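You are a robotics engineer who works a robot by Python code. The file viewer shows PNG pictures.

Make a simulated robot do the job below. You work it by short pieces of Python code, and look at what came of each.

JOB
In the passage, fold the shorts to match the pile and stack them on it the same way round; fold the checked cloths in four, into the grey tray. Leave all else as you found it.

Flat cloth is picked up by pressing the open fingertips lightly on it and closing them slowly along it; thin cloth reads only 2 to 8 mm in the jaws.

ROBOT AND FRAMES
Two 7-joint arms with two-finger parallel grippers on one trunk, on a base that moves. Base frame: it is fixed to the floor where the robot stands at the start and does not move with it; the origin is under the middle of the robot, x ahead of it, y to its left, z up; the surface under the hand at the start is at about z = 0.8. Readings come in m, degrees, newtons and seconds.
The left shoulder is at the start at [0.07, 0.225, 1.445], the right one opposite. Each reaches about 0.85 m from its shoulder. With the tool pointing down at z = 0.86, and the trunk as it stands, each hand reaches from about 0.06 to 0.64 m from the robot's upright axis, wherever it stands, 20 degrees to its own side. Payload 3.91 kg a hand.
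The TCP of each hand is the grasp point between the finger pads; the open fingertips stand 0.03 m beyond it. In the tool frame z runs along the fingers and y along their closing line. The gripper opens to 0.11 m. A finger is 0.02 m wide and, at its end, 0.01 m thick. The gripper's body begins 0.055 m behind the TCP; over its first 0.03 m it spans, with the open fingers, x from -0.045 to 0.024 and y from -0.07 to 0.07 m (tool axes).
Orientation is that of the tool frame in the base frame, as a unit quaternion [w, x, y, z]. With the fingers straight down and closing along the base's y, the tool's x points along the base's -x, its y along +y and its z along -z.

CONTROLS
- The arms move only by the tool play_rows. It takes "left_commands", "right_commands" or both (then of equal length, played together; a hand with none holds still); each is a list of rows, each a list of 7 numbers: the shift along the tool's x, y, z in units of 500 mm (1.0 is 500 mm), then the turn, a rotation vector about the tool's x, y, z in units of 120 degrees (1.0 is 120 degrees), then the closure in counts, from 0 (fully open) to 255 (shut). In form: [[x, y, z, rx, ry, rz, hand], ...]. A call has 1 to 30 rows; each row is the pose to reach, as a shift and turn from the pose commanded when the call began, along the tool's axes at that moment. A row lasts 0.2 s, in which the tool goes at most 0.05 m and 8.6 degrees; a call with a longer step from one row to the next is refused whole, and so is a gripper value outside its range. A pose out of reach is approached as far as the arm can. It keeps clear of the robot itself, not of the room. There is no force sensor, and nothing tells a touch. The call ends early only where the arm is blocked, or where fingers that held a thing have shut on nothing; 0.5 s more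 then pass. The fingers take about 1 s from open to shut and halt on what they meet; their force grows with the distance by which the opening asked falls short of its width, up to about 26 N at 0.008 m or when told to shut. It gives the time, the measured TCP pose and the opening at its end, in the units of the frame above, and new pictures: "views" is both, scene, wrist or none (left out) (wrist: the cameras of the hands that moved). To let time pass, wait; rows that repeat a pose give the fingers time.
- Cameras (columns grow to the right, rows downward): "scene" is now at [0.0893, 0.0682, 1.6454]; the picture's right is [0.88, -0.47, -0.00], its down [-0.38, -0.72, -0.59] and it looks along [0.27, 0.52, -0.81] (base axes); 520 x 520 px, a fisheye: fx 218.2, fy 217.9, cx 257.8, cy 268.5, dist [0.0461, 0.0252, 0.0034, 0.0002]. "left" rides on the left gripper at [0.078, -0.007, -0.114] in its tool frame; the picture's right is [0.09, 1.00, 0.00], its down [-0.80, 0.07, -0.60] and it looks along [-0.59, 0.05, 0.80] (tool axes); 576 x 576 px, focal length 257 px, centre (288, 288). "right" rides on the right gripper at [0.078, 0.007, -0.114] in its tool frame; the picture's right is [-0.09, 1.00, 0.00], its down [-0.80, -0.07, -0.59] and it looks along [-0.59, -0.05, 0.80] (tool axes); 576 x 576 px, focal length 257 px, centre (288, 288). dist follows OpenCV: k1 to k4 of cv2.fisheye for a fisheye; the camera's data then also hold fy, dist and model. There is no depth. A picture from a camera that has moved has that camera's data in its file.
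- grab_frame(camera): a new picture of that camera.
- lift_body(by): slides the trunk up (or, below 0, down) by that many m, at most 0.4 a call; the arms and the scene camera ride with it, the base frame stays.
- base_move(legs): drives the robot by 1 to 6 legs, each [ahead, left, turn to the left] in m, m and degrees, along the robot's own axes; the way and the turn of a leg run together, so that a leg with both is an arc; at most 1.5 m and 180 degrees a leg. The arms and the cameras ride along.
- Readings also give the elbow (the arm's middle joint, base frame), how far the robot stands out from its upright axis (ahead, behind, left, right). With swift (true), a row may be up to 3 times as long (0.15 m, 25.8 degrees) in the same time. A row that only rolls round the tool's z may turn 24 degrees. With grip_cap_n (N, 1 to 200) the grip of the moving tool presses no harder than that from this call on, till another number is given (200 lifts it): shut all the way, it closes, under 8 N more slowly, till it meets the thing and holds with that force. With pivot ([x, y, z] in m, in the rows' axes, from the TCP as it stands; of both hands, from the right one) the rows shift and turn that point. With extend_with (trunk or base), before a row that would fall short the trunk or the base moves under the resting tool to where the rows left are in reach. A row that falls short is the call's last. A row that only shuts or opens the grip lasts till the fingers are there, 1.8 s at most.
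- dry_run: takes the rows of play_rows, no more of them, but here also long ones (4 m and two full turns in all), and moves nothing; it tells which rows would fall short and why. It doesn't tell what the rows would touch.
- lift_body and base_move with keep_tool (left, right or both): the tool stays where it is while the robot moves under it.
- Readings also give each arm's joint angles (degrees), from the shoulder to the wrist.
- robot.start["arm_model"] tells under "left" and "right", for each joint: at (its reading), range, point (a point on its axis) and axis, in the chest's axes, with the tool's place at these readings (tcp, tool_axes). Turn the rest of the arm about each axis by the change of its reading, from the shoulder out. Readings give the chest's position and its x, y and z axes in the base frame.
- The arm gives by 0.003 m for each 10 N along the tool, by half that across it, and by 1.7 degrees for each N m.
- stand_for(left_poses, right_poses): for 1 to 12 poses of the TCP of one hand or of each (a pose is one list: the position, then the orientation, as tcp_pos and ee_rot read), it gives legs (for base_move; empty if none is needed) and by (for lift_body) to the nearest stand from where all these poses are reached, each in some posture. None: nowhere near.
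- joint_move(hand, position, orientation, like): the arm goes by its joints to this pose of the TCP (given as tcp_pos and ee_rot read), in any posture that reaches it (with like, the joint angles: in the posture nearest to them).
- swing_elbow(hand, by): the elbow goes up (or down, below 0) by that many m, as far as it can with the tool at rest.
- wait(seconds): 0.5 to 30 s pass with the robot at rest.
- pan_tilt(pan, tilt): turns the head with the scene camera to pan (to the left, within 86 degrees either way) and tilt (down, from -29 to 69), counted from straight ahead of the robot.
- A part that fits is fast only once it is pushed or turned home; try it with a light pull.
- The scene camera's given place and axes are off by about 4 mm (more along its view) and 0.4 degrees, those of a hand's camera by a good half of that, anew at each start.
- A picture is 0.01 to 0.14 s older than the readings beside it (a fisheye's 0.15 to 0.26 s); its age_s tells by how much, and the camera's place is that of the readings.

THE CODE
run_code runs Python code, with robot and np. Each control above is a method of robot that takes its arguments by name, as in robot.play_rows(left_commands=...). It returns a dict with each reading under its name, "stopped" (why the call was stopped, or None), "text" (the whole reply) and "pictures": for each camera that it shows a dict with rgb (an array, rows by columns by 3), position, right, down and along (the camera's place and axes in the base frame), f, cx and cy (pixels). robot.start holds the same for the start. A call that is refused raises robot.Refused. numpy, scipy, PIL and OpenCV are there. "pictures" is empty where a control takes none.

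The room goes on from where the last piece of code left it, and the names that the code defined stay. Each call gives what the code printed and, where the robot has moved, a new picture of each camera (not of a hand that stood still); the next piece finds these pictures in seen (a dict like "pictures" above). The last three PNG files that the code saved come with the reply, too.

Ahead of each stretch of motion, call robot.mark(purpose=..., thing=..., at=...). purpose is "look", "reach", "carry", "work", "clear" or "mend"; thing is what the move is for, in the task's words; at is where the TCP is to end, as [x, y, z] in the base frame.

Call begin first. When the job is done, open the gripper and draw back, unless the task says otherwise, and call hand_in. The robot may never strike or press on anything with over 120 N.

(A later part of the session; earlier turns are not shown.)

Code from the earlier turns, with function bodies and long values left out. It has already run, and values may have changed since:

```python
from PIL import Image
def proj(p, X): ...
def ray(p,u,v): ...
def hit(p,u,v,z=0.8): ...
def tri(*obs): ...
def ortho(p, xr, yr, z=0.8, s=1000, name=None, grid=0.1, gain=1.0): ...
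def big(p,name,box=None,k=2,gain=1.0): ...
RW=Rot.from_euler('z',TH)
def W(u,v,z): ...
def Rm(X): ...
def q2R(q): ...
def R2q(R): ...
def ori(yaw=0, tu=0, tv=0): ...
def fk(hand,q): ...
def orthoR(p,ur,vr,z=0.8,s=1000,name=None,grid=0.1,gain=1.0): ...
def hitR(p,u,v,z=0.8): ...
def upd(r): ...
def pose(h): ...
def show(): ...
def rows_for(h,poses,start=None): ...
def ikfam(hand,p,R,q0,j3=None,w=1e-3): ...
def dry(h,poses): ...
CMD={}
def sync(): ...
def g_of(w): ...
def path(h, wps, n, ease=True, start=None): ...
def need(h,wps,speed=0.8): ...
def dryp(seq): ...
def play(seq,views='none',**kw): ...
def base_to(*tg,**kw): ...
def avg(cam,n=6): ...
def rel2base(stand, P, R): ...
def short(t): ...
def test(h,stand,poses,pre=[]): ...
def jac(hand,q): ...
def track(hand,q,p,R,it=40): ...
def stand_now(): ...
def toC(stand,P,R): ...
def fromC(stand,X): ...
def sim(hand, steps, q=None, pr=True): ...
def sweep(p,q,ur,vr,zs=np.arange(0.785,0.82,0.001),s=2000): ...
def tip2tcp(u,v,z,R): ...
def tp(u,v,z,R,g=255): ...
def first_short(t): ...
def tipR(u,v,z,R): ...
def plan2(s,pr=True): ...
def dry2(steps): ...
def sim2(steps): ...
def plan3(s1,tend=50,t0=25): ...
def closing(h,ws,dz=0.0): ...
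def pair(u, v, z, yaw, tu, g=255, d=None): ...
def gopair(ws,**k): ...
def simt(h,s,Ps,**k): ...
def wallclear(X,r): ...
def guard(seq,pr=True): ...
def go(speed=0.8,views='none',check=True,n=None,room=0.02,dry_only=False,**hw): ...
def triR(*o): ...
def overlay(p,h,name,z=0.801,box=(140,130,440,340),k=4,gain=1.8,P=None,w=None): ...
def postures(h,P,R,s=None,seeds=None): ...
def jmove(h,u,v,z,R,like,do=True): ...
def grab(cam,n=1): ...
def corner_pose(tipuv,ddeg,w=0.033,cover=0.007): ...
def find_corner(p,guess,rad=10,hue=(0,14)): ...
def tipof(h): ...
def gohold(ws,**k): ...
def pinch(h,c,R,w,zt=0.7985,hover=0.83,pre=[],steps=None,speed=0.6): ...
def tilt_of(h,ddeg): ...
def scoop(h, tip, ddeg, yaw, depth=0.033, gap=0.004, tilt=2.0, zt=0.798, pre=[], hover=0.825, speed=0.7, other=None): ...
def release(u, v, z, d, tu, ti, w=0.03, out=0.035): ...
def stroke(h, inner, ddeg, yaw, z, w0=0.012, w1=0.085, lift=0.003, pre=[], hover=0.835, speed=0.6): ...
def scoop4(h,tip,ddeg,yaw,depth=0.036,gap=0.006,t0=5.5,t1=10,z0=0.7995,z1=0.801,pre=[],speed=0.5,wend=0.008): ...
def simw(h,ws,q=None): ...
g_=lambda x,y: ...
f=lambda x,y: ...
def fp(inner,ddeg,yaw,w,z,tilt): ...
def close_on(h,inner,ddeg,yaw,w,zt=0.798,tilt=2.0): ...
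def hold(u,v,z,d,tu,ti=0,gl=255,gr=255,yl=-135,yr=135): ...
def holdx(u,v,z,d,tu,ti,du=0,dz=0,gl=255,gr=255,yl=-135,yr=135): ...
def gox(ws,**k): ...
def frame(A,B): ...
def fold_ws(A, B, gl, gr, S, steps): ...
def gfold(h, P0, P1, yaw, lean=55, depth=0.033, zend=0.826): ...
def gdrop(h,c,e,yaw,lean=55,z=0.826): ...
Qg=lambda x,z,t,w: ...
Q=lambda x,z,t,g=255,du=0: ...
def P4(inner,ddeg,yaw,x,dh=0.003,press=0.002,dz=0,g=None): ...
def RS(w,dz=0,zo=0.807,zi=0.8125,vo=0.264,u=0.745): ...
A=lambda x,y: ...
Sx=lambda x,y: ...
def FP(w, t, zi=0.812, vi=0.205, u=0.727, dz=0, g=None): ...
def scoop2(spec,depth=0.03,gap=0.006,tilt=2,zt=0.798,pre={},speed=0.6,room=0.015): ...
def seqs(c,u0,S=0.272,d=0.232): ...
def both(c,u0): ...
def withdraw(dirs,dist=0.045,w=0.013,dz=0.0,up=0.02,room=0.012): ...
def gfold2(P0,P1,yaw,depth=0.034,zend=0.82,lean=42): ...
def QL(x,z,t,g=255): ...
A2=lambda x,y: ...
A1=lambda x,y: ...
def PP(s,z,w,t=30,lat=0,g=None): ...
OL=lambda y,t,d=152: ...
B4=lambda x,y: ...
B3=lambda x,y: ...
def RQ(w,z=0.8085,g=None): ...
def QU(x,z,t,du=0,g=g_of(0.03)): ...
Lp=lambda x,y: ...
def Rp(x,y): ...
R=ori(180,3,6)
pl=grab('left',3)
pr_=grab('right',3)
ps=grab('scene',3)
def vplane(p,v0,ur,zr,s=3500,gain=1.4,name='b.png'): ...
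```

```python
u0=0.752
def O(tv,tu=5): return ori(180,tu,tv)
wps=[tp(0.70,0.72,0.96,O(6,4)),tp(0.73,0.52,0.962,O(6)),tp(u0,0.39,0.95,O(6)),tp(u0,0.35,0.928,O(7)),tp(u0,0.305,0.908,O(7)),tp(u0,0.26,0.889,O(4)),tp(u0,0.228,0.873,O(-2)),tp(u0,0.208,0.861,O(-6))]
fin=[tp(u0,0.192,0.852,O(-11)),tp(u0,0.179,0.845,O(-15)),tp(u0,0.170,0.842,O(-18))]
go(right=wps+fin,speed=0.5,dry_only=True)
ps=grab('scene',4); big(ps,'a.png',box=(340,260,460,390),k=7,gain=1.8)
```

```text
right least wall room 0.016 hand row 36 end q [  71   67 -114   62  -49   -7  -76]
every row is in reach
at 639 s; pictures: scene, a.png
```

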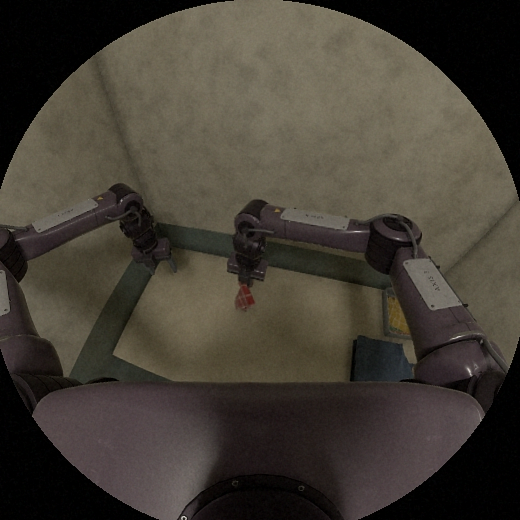

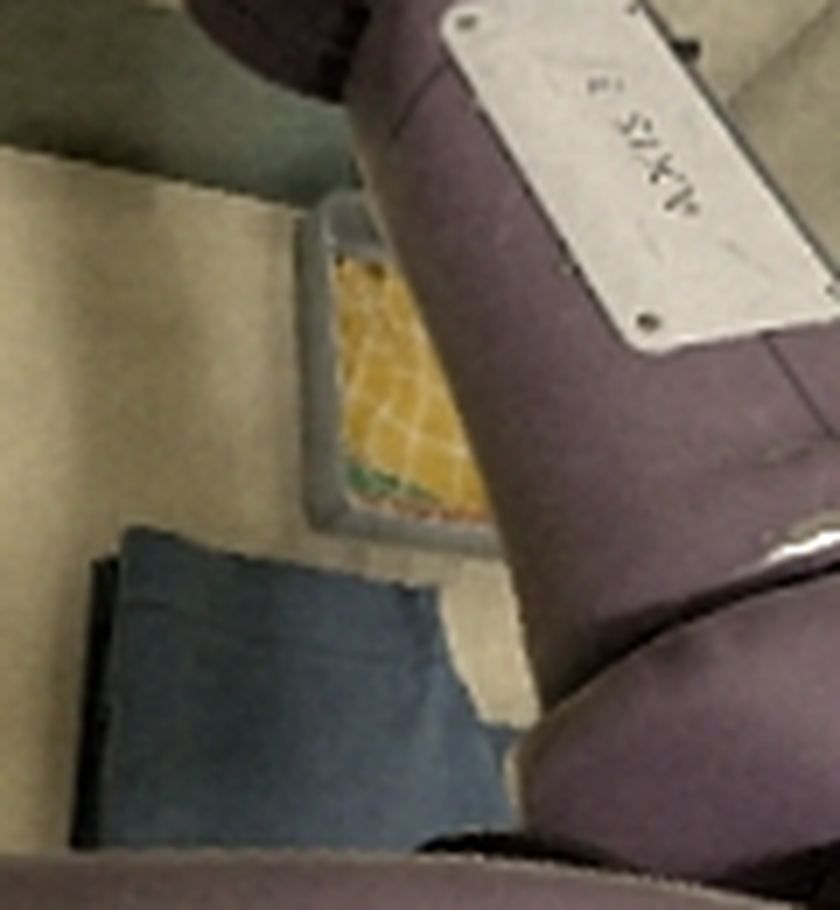

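```python
robot.mark(purpose='carry',thing='red checked cloth',at=list(fin[-1][0]))
seq1=path('right',wps[:3],need('right',wps[:3],0.75),ease=False)
# ease in at the start, slow down toward the rim
n1=need('right',wps[:3],0.75)
seq1=path('right',wps[:3],n1)
seq2=path('right',wps[3:],need('right',wps[3:],0.4)-0 if False else 13,ease=False,start=wps[2])
seq={'right':seq1+seq2}
print(len(seq1),len(seq2),short(dryp(seq)),guard(seq))
r=play(seq)
show()
pr_=grab('right',3); ps=grab('scene',3)
big(pr_,'b.png',k=1.6,gain=1.5); big(ps,'c.png',box=(340,260,460,390),k=7,gain=1.8)
```

```text
right least wall room 0.027 hand row 18 end q [  74   72 -111   66  -51    2  -78]
16 13 every row is in reach 0.02685559837549012
left room [0.6198 1.1105 1.02  ] z [ 0.   -0.03 -1.  ] x [ 0.94  0.34 -0.01] open 0.0695 elbow [0.35 1.19 1.37] [98.3, 52.5, -114.8, 89.8, -70.7, 6.7, -46.5]
right room [0.7499 0.2111 0.8902] z [ 0.09 -0.1  -0.99] x [1.   0.01 0.09] open 0.0077 elbow [0.49 0.24 1.32] [74.3, 72.7, -112.0, 66.9, -49.6, 2.6, -77.8]
base [0.199 0.692] 13.8 chest z 1.3532 out [0.61, 0.26, 0.53, 0.65] stopped None t 645.8
at 646 s; pictures: scene, right, b.png, c.png
```

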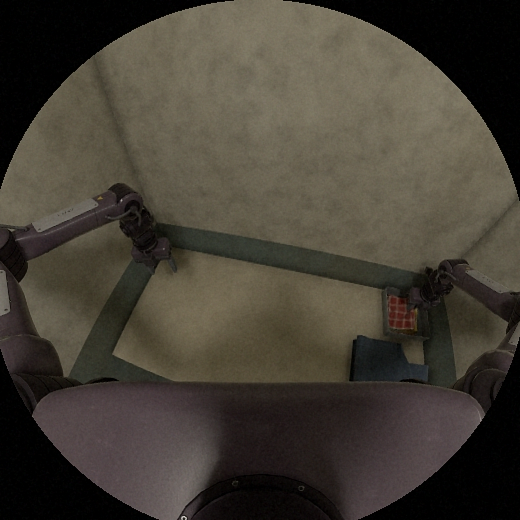

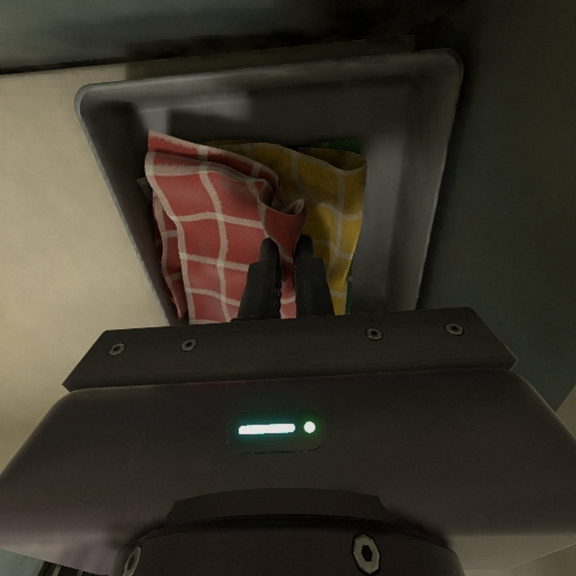

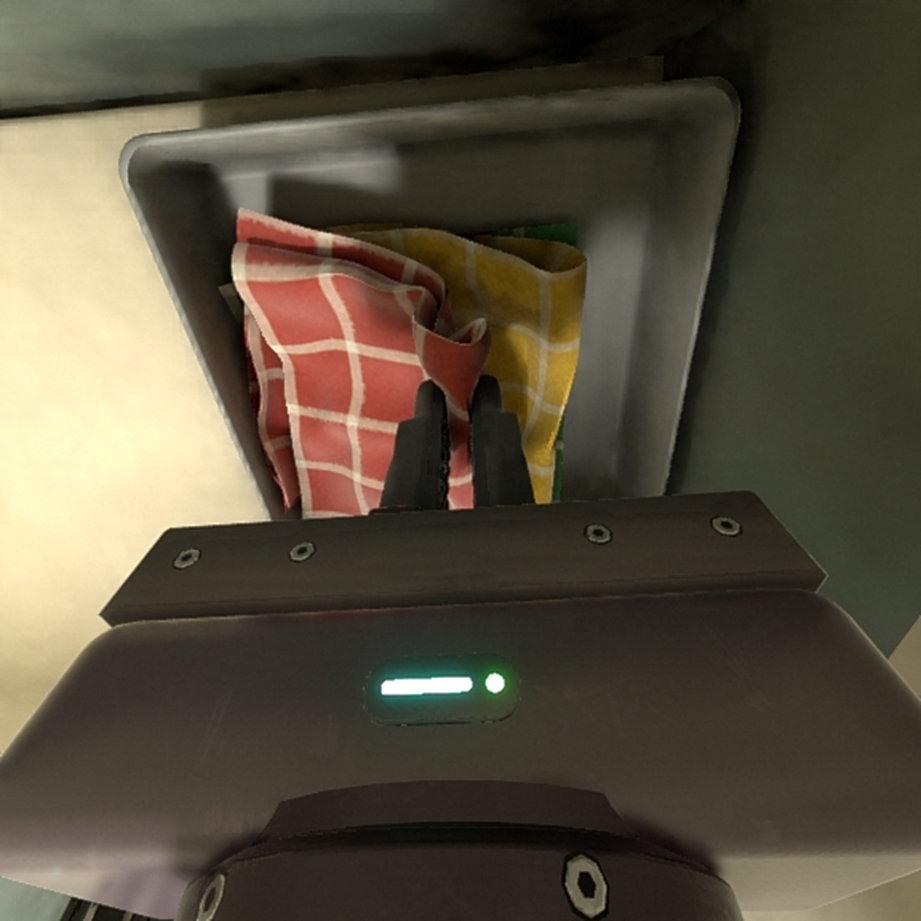

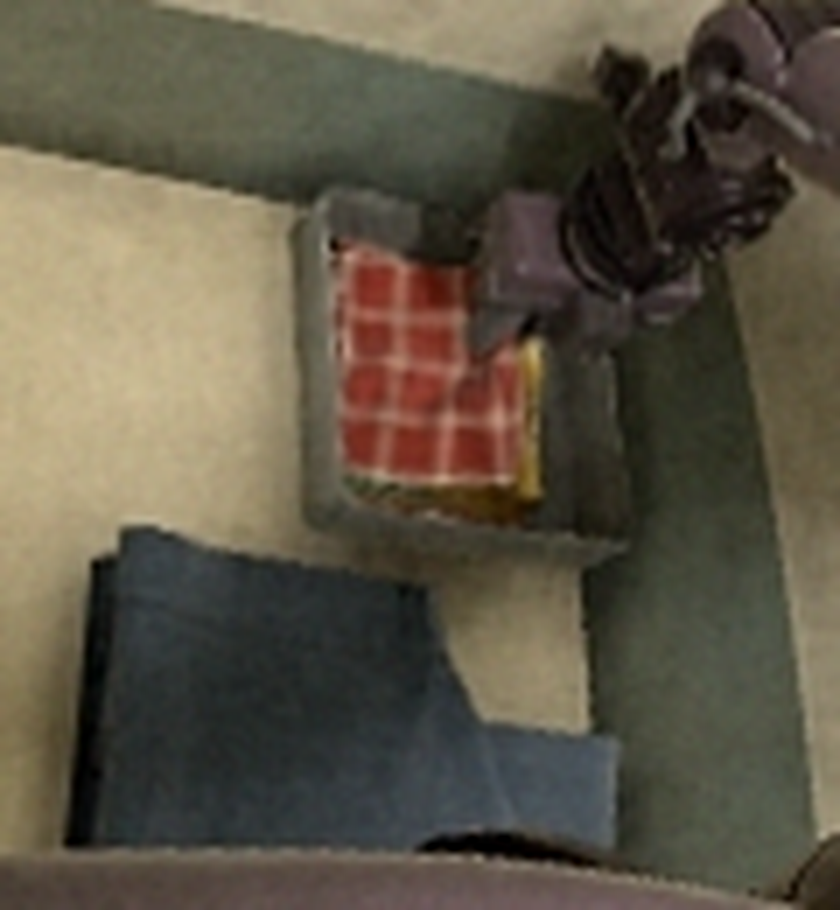

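```python
u1=0.750
fin=[tp(u1+0.001,0.195,0.849,O(-8,3)),tp(u1,0.183,0.837,O(-10,1))]
go(right=fin,speed=0.25,dry_only=True)
robot.mark(purpose='carry',thing='red checked cloth',at=list(fin[-1][0]))
r=go(right=fin,speed=0.25,room=0.012)
show()
pr_=grab('right',3); ps=grab('scene',3)
big(pr_,'b.png',k=1.6,gain=1.5); big(ps,'c.png',box=(340,260,460,390),k=7,gain=1.8)
```

```text
right least wall room 0.016 hand row 3 end q [  71   65 -114   55  -52    5  -79]
every row is in reach
left room [0.6196 1.1105 1.02  ] z [ 0.   -0.03 -1.  ] x [ 0.94  0.34 -0.01] open 0.0695 elbow [0.35 1.19 1.37] [98.3, 52.6, -114.8, 89.9, -70.7, 6.7, -46.5]
right room [0.7498 0.1883 0.866 ] z [ 0.02 -0.17 -0.99] x [1.   0.   0.02] open 0.0077 elbow [0.51 0.26 1.3 ] [70.9, 65.5, -113.9, 55.9, -50.7, 4.8, -78.8]
base [0.199 0.692] 13.8 chest z 1.3532 out [0.61, 0.26, 0.53, 0.67] stopped None t 647.2
at 647 s; pictures: scene, right, b.png, c.png
```

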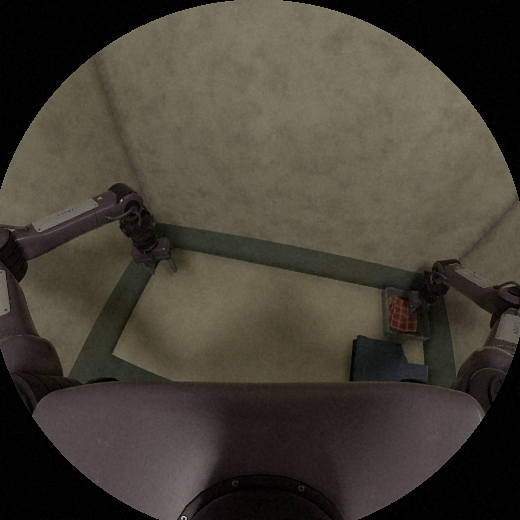

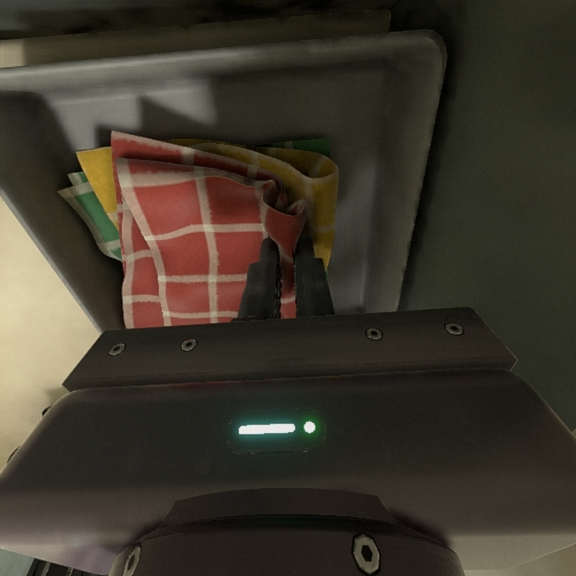

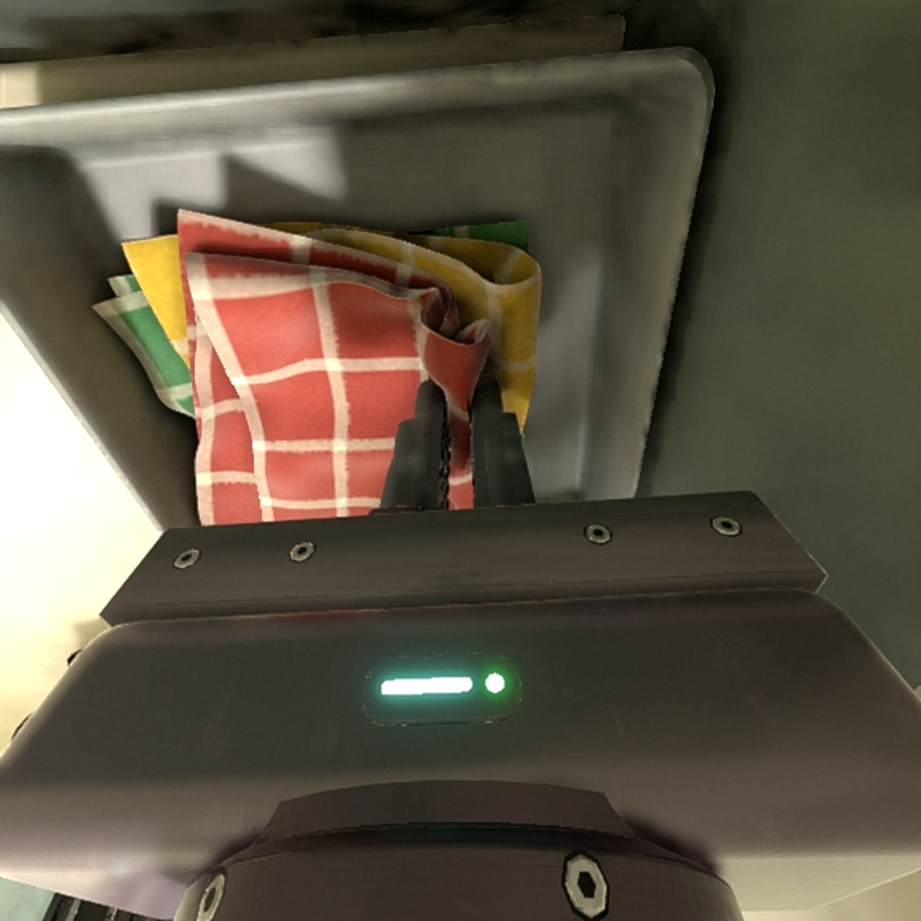

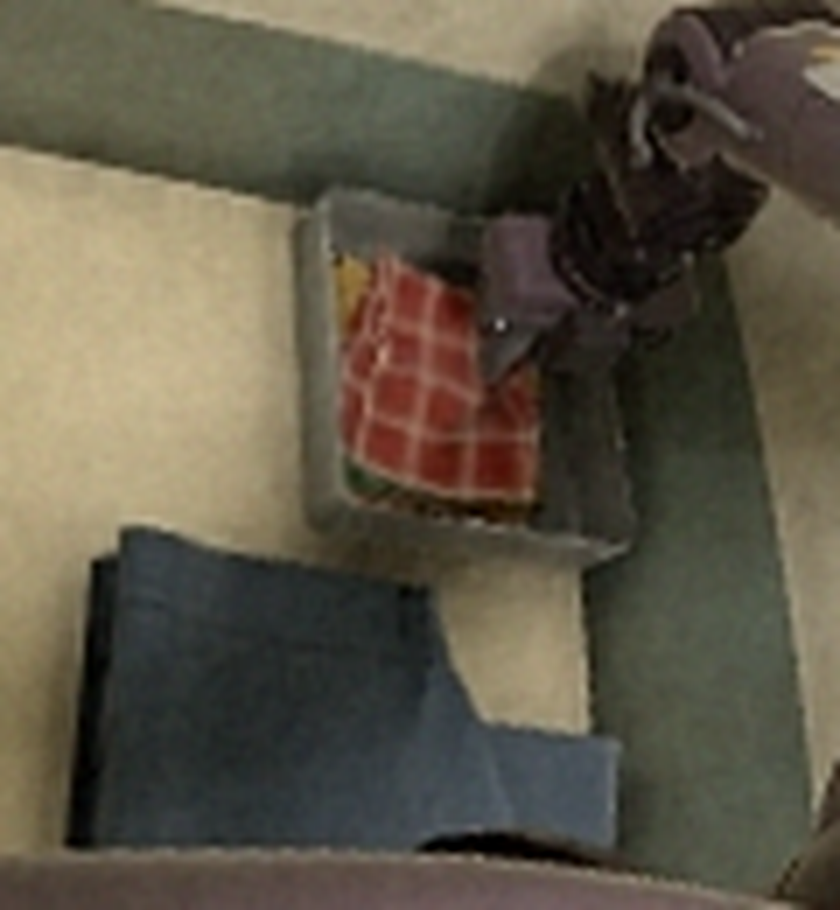

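```python
g=g_of(0.028)
rows=[tp(u1,0.182,0.838,O(-10.5,1),g),tp(u1,0.180,0.843,O(-12,1),g),tp(u1,0.177,0.853,O(-14,1),g),tp(u1,0.175,0.866,O(-15,1),g),tp(u1-0.002,0.178,0.882,O(-15,1),g),tp(u1-0.008,0.192,0.902,O(-13,1),g),tp(u1-0.02,0.215,0.925,O(-10,1),g_of(0.04)),tp(0.715,0.24,0.94,O(-7,1),g_of(0.055))]
first=[(CMD['right'][0],CMD['right'][1],g)]
seq={'right':first+rows}
print(short(dryp(seq)),guard(seq))
robot.mark(purpose='clear',thing='red checked cloth',at=list(rows[-1][0]))
r=play(seq)
show()
pr_=grab('right',3); ps=grab('scene',3)
big(pr_,'b.png',k=1.6,gain=1.5); big(ps,'c.png',box=(340,260,460,390),k=7,gain=1.8)
```

```text
right least wall room 0.016 hand row 1 end q [  87   81 -109   84  -69   -5  -73]
every row is in reach 0.015665345015536486
left room [0.6193 1.1105 1.0201] z [ 0.   -0.03 -1.  ] x [ 0.94  0.34 -0.01] open 0.0695 elbow [0.35 1.19 1.37] [98.3, 52.5, -114.9, 89.8, -70.7, 6.7, -46.5]
right room [0.7141 0.243  0.9696] z [ 0.02 -0.12 -0.99] x [1.   0.   0.02] open 0.0547 elbow [0.45 0.22 1.34] [84.9, 82.4, -107.2, 84.6, -68.5, -5.7, -73.8]
base [0.199 0.692] 13.8 chest z 1.3532 out [0.61, 0.26, 0.53, 0.61] stopped None t 650.2
at 650 s; pictures: scene, right, b.png, c.png
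```

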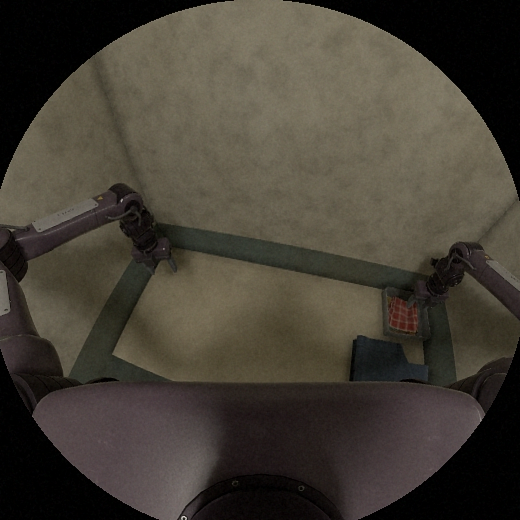

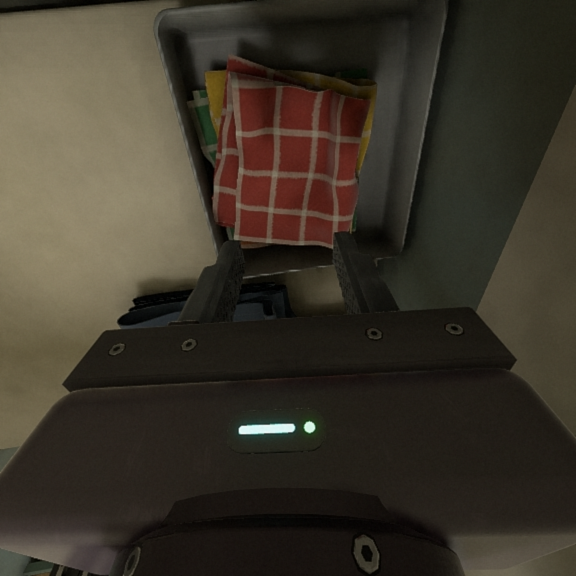

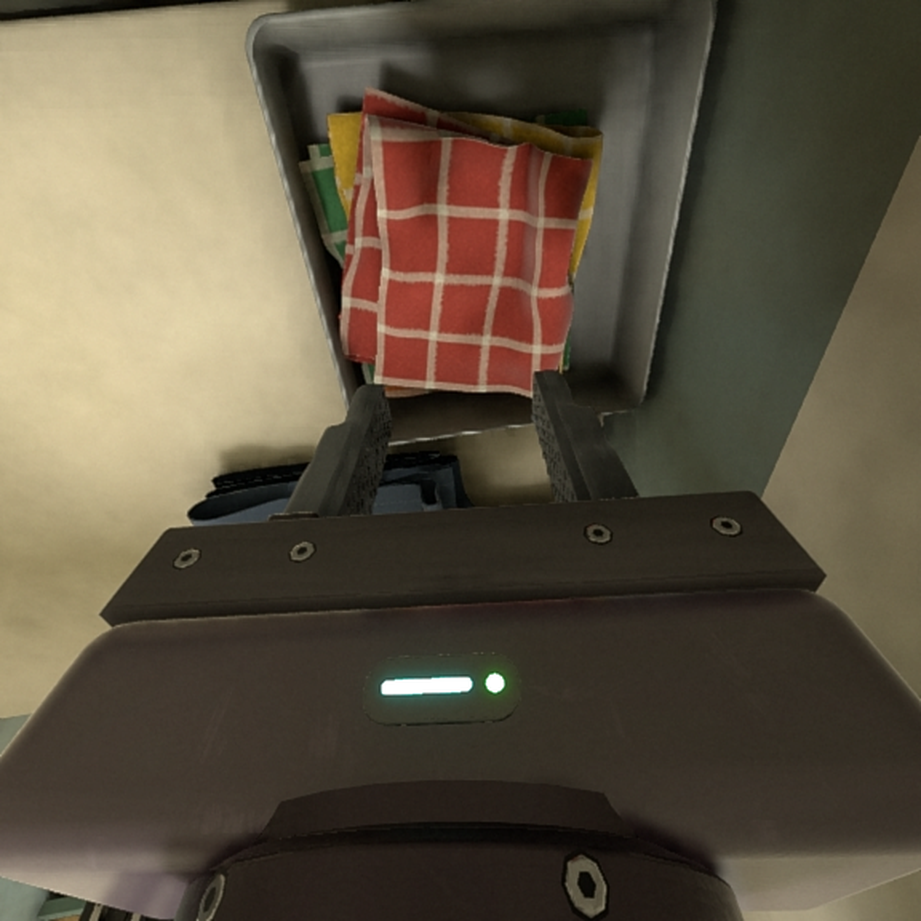

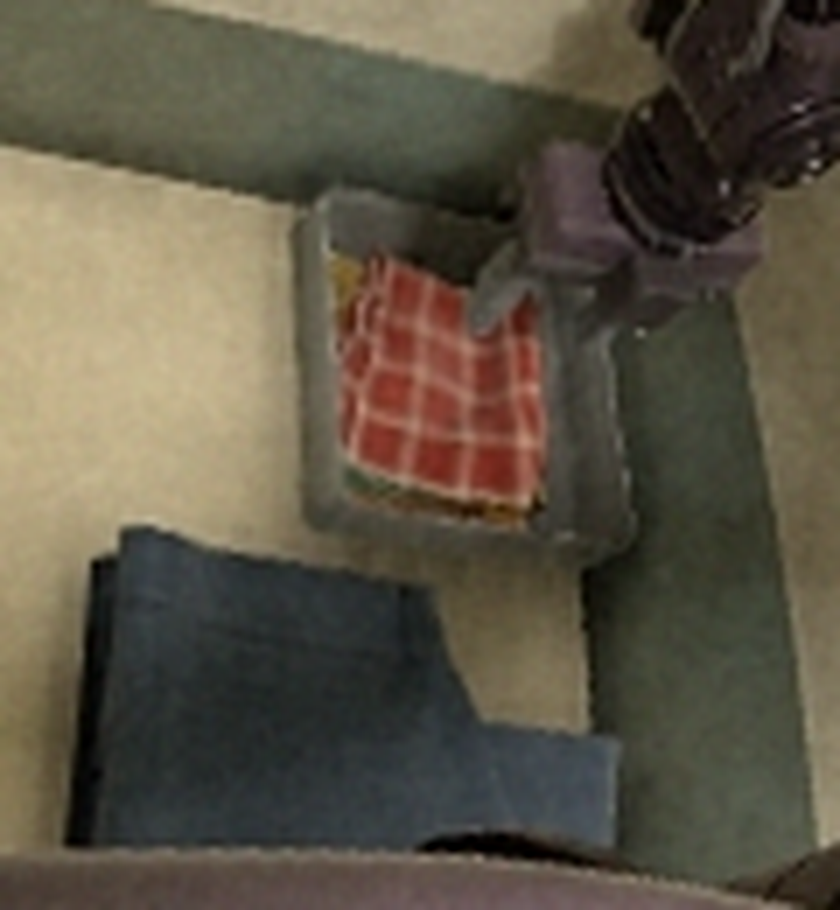

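```python
pr_=grab('right',6)
orthoR(pr_,(0.60,0.88),(0.09,0.35),z=0.843,s=3200,name='a.png',grid=0.02,gain=1.6)
big(pr_,'b.png',box=(150,20,450,290),k=3.2,gain=1.7)
```

```text
at 650 s; pictures: a.png, b.png
```

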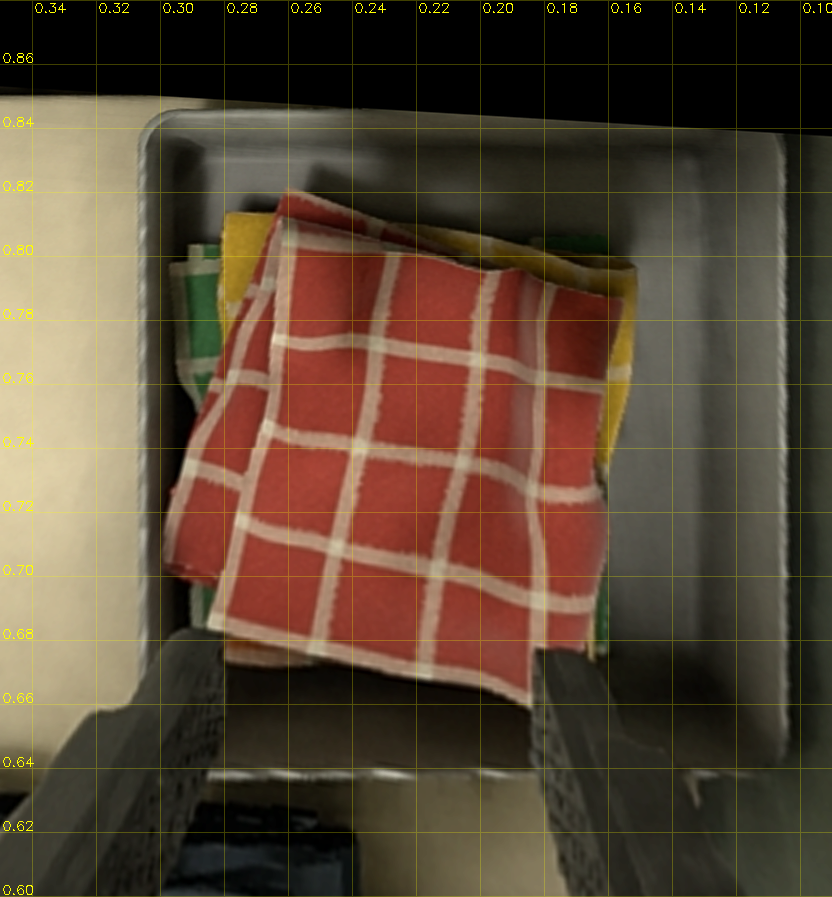

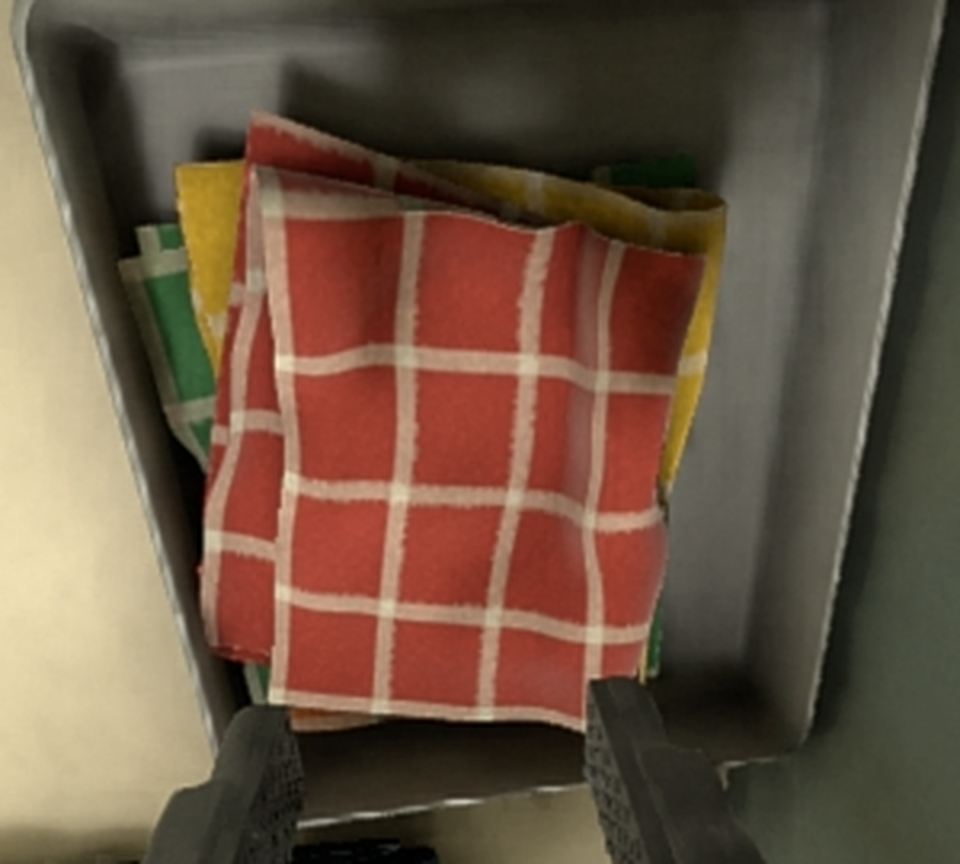

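```python
Rr=ori(180,0,0)
wr=[tp(0.66,0.31,1.0,ori(180,0,-4),g_of(0.09)),tp(0.54,0.47,1.06,Rr,0)]
wl=[(CMD['left'][0],CMD['left'][1],0)]
go(right=wr,left=wl,speed=0.75,dry_only=True)
robot.mark(purpose='clear',thing='checked cloths in the grey tray',at=list(wr[-1][0]))
r=go(right=wr,left=wl,speed=0.75)
show()
pr_=grab('right',6); ps=grab('scene',6)
big(pr_,'a.png',k=1.7,gain=1.7)
orthoR(pr_,(0.28,0.70),(0.08,0.50),z=0.845,s=2100,name='b.png',grid=0.05,gain=2.4)
big(ps,'c.png',k=1.8,gain=1.5)
```

```text
right least wall room 0.029 elbow row 5 end q [-28 101  25 142 -81   4 -19]
   left least wall room 0.052 elbow row 0 end q [  98   51 -115   88  -71    8  -47]
right hand would fall short: row 11 (row 11: joint 4, 5 at its end; short by 0.005 m and 0.0 degrees; the last pose is in reach with the trunk moved by 0.05 m)
DRY: right hand would fall short: row 11 (row 11: joint 4, 5 at its end; short by 0.005 m and 0.0 degrees; the last pose is in reach with the trunk moved by 0.05 m)
Traceback (most recent call last):
  File "code240", line 6, in <module>
    r=go(right=wr,left=wl,speed=0.75)
  File "code47", line 26, in go
    if 'fall short' in t: print('DRY:',short(t)); raise RuntimeError('not in reach')
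                                                  ^^^^^^^^^^^^^^^^^^^^^^^^^^^^^^^^^^
RuntimeError: not in reach
at 650 s; pictures: scene
```

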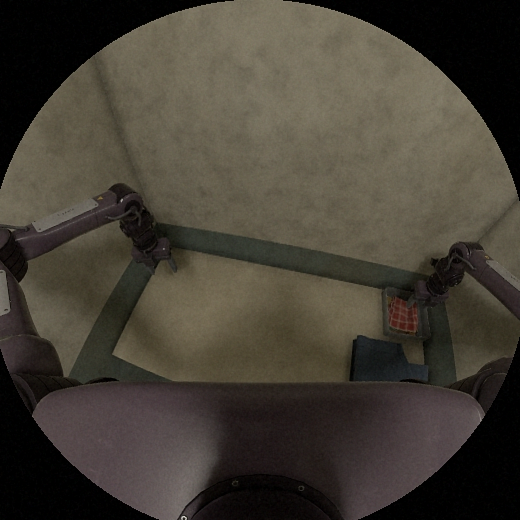

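```python
for wr in ([tp(0.675,0.33,0.98,ori(180,3,-4),g_of(0.09)),tp(0.62,0.48,1.0,ori(180,5,0),0)],
           [tp(0.675,0.33,0.98,ori(180,4,-4),g_of(0.09)),tp(0.61,0.50,1.02,ori(180,8,0),0)],
           [tp(0.675,0.33,0.97,ori(180,1,-4),g_of(0.09)),tp(0.62,0.52,0.99,ori(180,0,0),0)]):
    go(right=wr,left=wl,speed=0.75,dry_only=True)
```

```text
right least wall room 0.037 elbow row 3 end q [  89   77 -102  128  -78  -12  -27]
   left least wall room 0.052 elbow row 0 end q [  98   51 -115   88  -71    8  -47]
every row is in reach
   right least wall room 0.035 elbow row 3 end q [  91   76 -101  134  -81  -14  -19]
   left least wall room 0.052 elbow row 0 end q [  98   51 -115   88  -71    8  -47]
every row is in reach
   right least wall room 0.041 elbow row 2 end q [  88   67 -102  122  -79   -8  -21]
   left least wall room 0.052 elbow row 0 end q [  98   51 -115   88  -71    8  -47]
every row is in reach
at 650 s; pictures: scene
```

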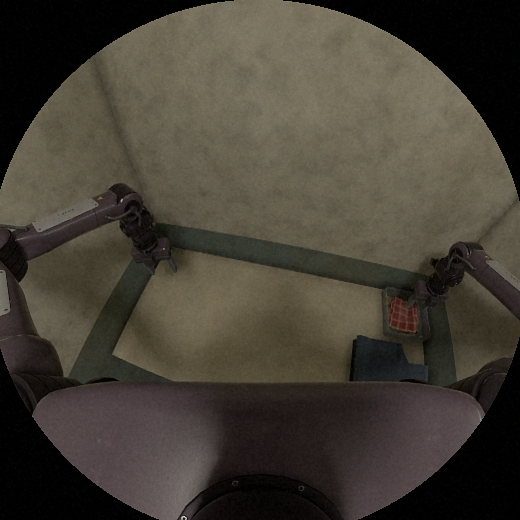

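```python
wr=[tp(0.675,0.33,0.975,ori(180,1,-4),g_of(0.09)),tp(0.61,0.52,1.0,ori(180,1,0),0)]
robot.mark(purpose='clear',thing='checked cloths in the grey tray',at=list(wr[-1][0]))
r=go(right=wr,left=wl,speed=0.75)
show()
pr_=grab('right',6); ps=grab('scene',6)
big(pr_,'a.png',k=1.7,gain=1.7)
orthoR(pr_,(0.28,0.70),(0.08,0.50),z=0.845,s=2100,name='b.png',grid=0.05,gain=2.4)
big(ps,'c.png',k=1.8,gain=1.5)
```

```text
left room [0.6193 1.1113 1.0197] z [ 0.   -0.04 -1.  ] x [ 0.94  0.34 -0.01] open 0.1074 elbow [0.35 1.19 1.37] [98.4, 52.3, -115.3, 89.6, -70.4, 7.0, -46.6]
right room [0.6099 0.5194 1.0296] z [ 0.02 -0.   -1.  ] x [ 1.   -0.    0.02] open 0.108 elbow [0.51 0.25 1.35] [91.9, 68.6, -105.3, 127.0, -78.3, -8.7, -18.7]
base [0.199 0.692] 13.8 chest z 1.3543 out [0.61, 0.26, 0.53, 0.57] stopped None t 653.4
at 653 s; pictures: scene, right, left, a.png, b.png, c.png
```

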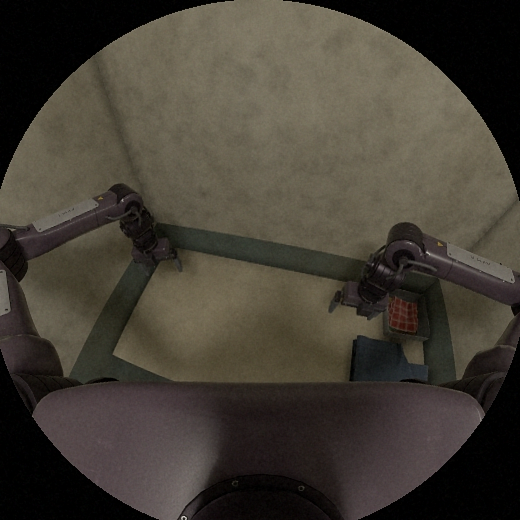

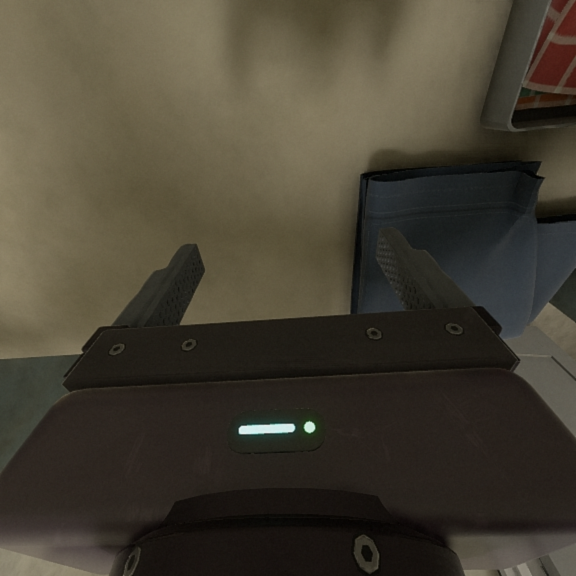

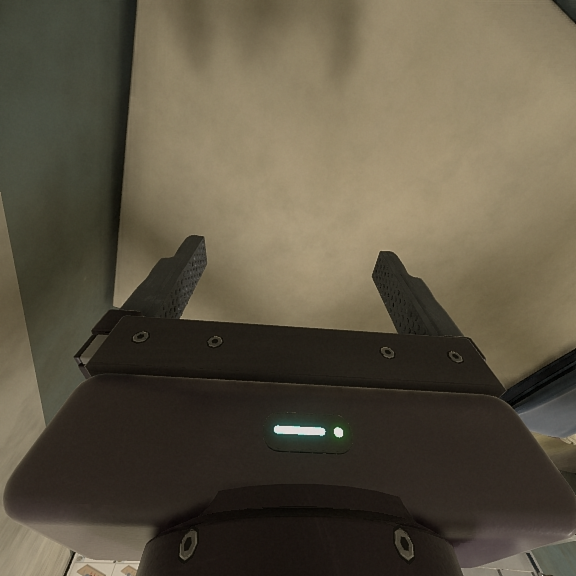

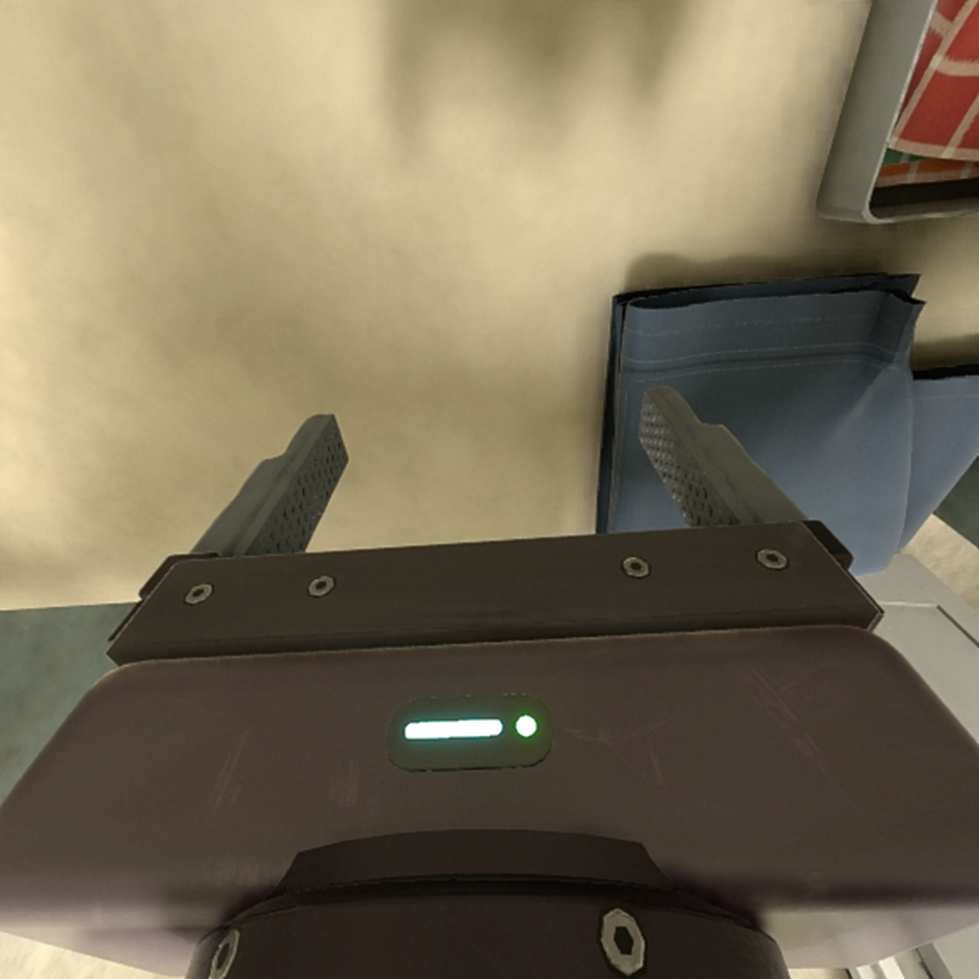

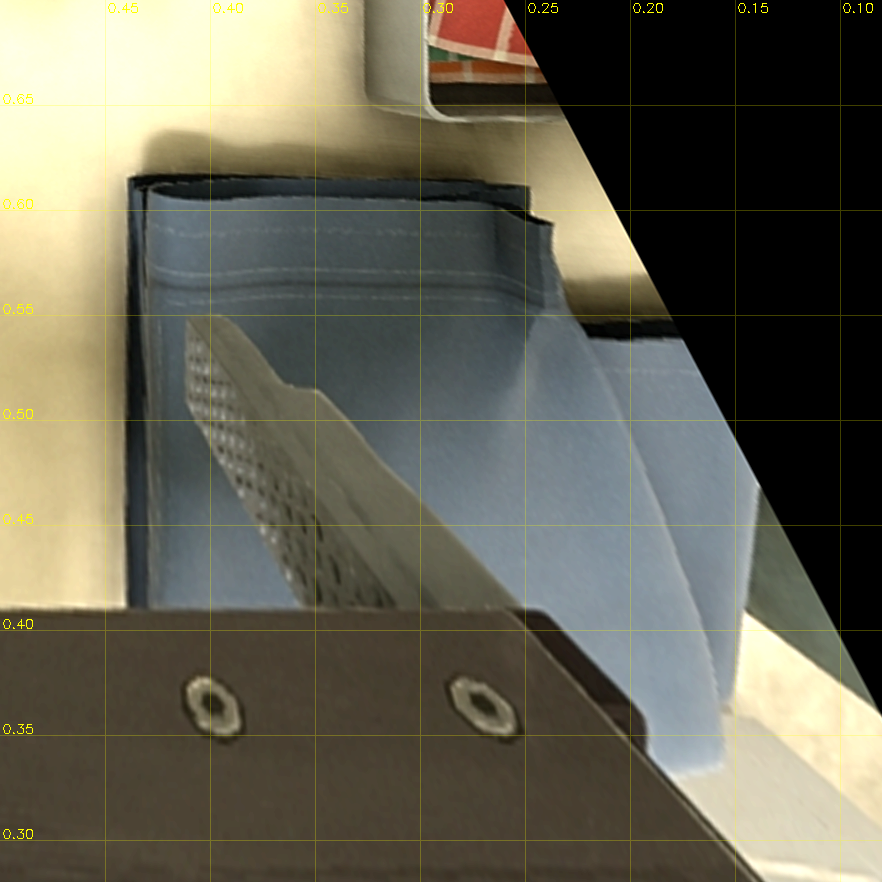

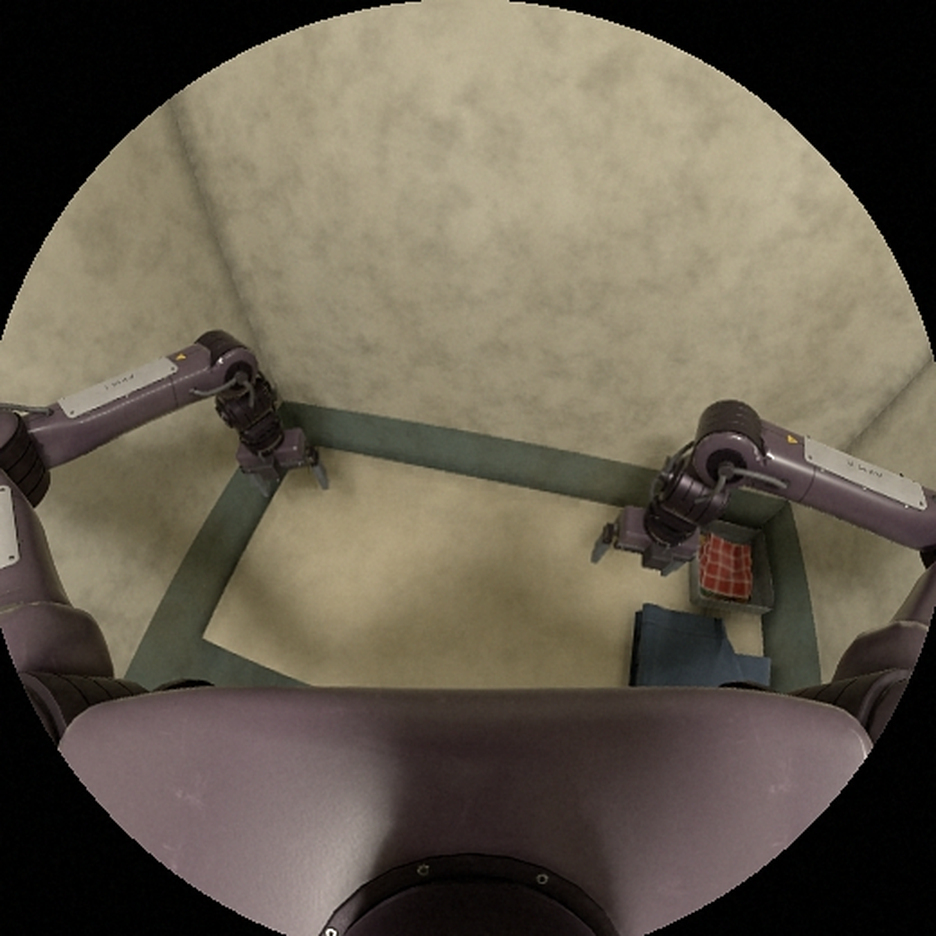

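```python
p0=robot.start['pictures']['scene']
big(p0,'a.png',k=1.8,gain=1.5)
a=orthoR(p0,(0.25,0.92),(0.05,1.35),z=0.8,s=750,grid=0.1,gain=1.8)
b=orthoR(ps,(0.25,0.92),(0.05,1.35),z=0.8,s=750,grid=0.1,gain=1.8)
Image.fromarray(np.vstack([a,b])).save('b.png')
```

```text
at 653 s; pictures: a.png, b.png
```

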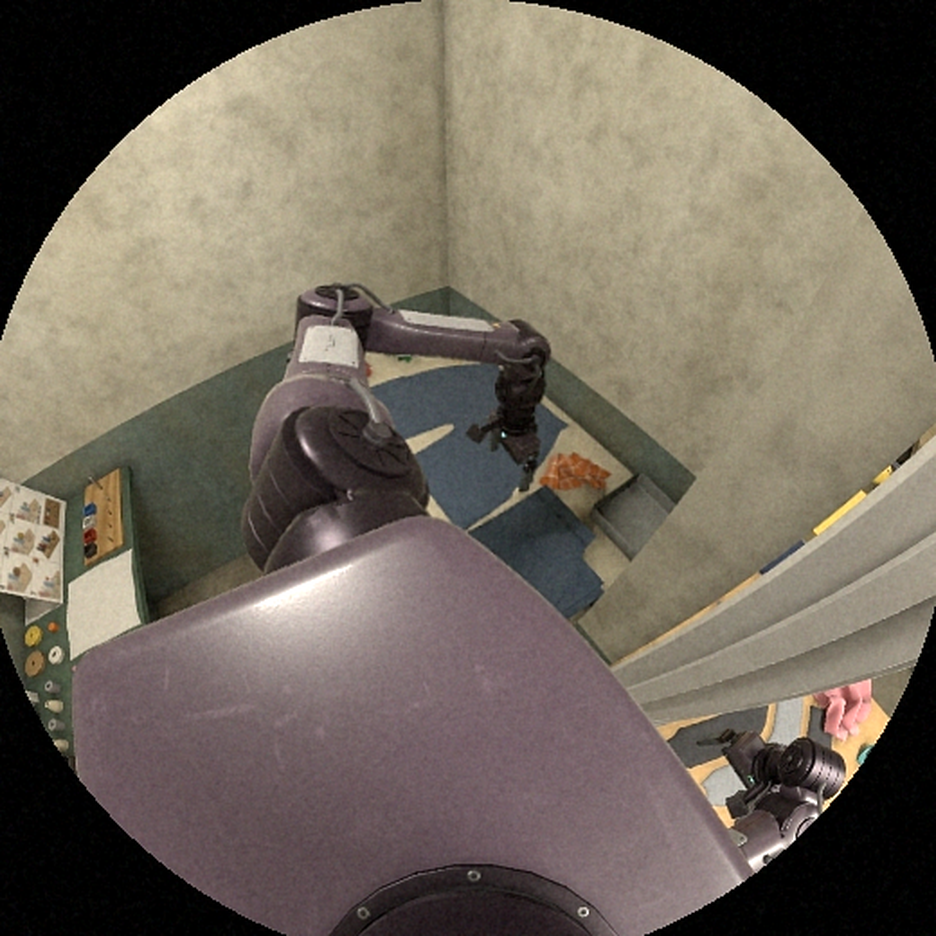

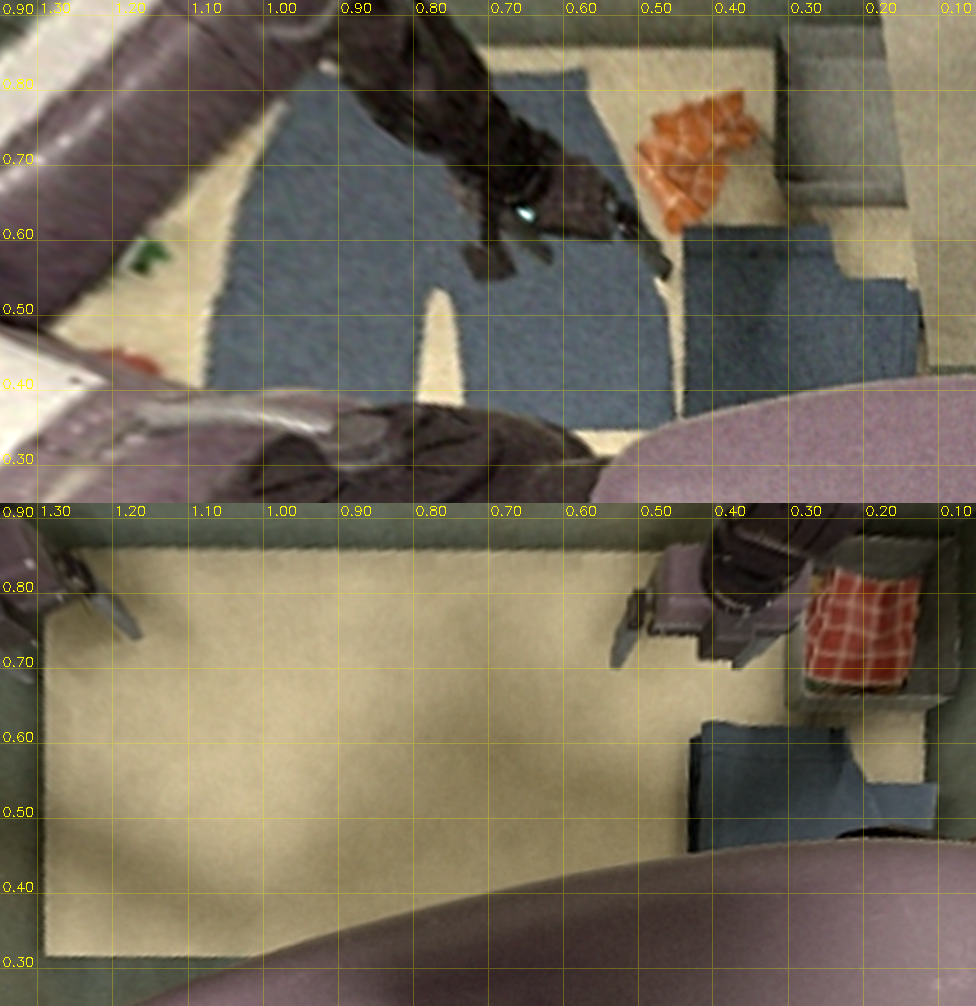

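Request:
hand_in()

```text
Handed in.
```

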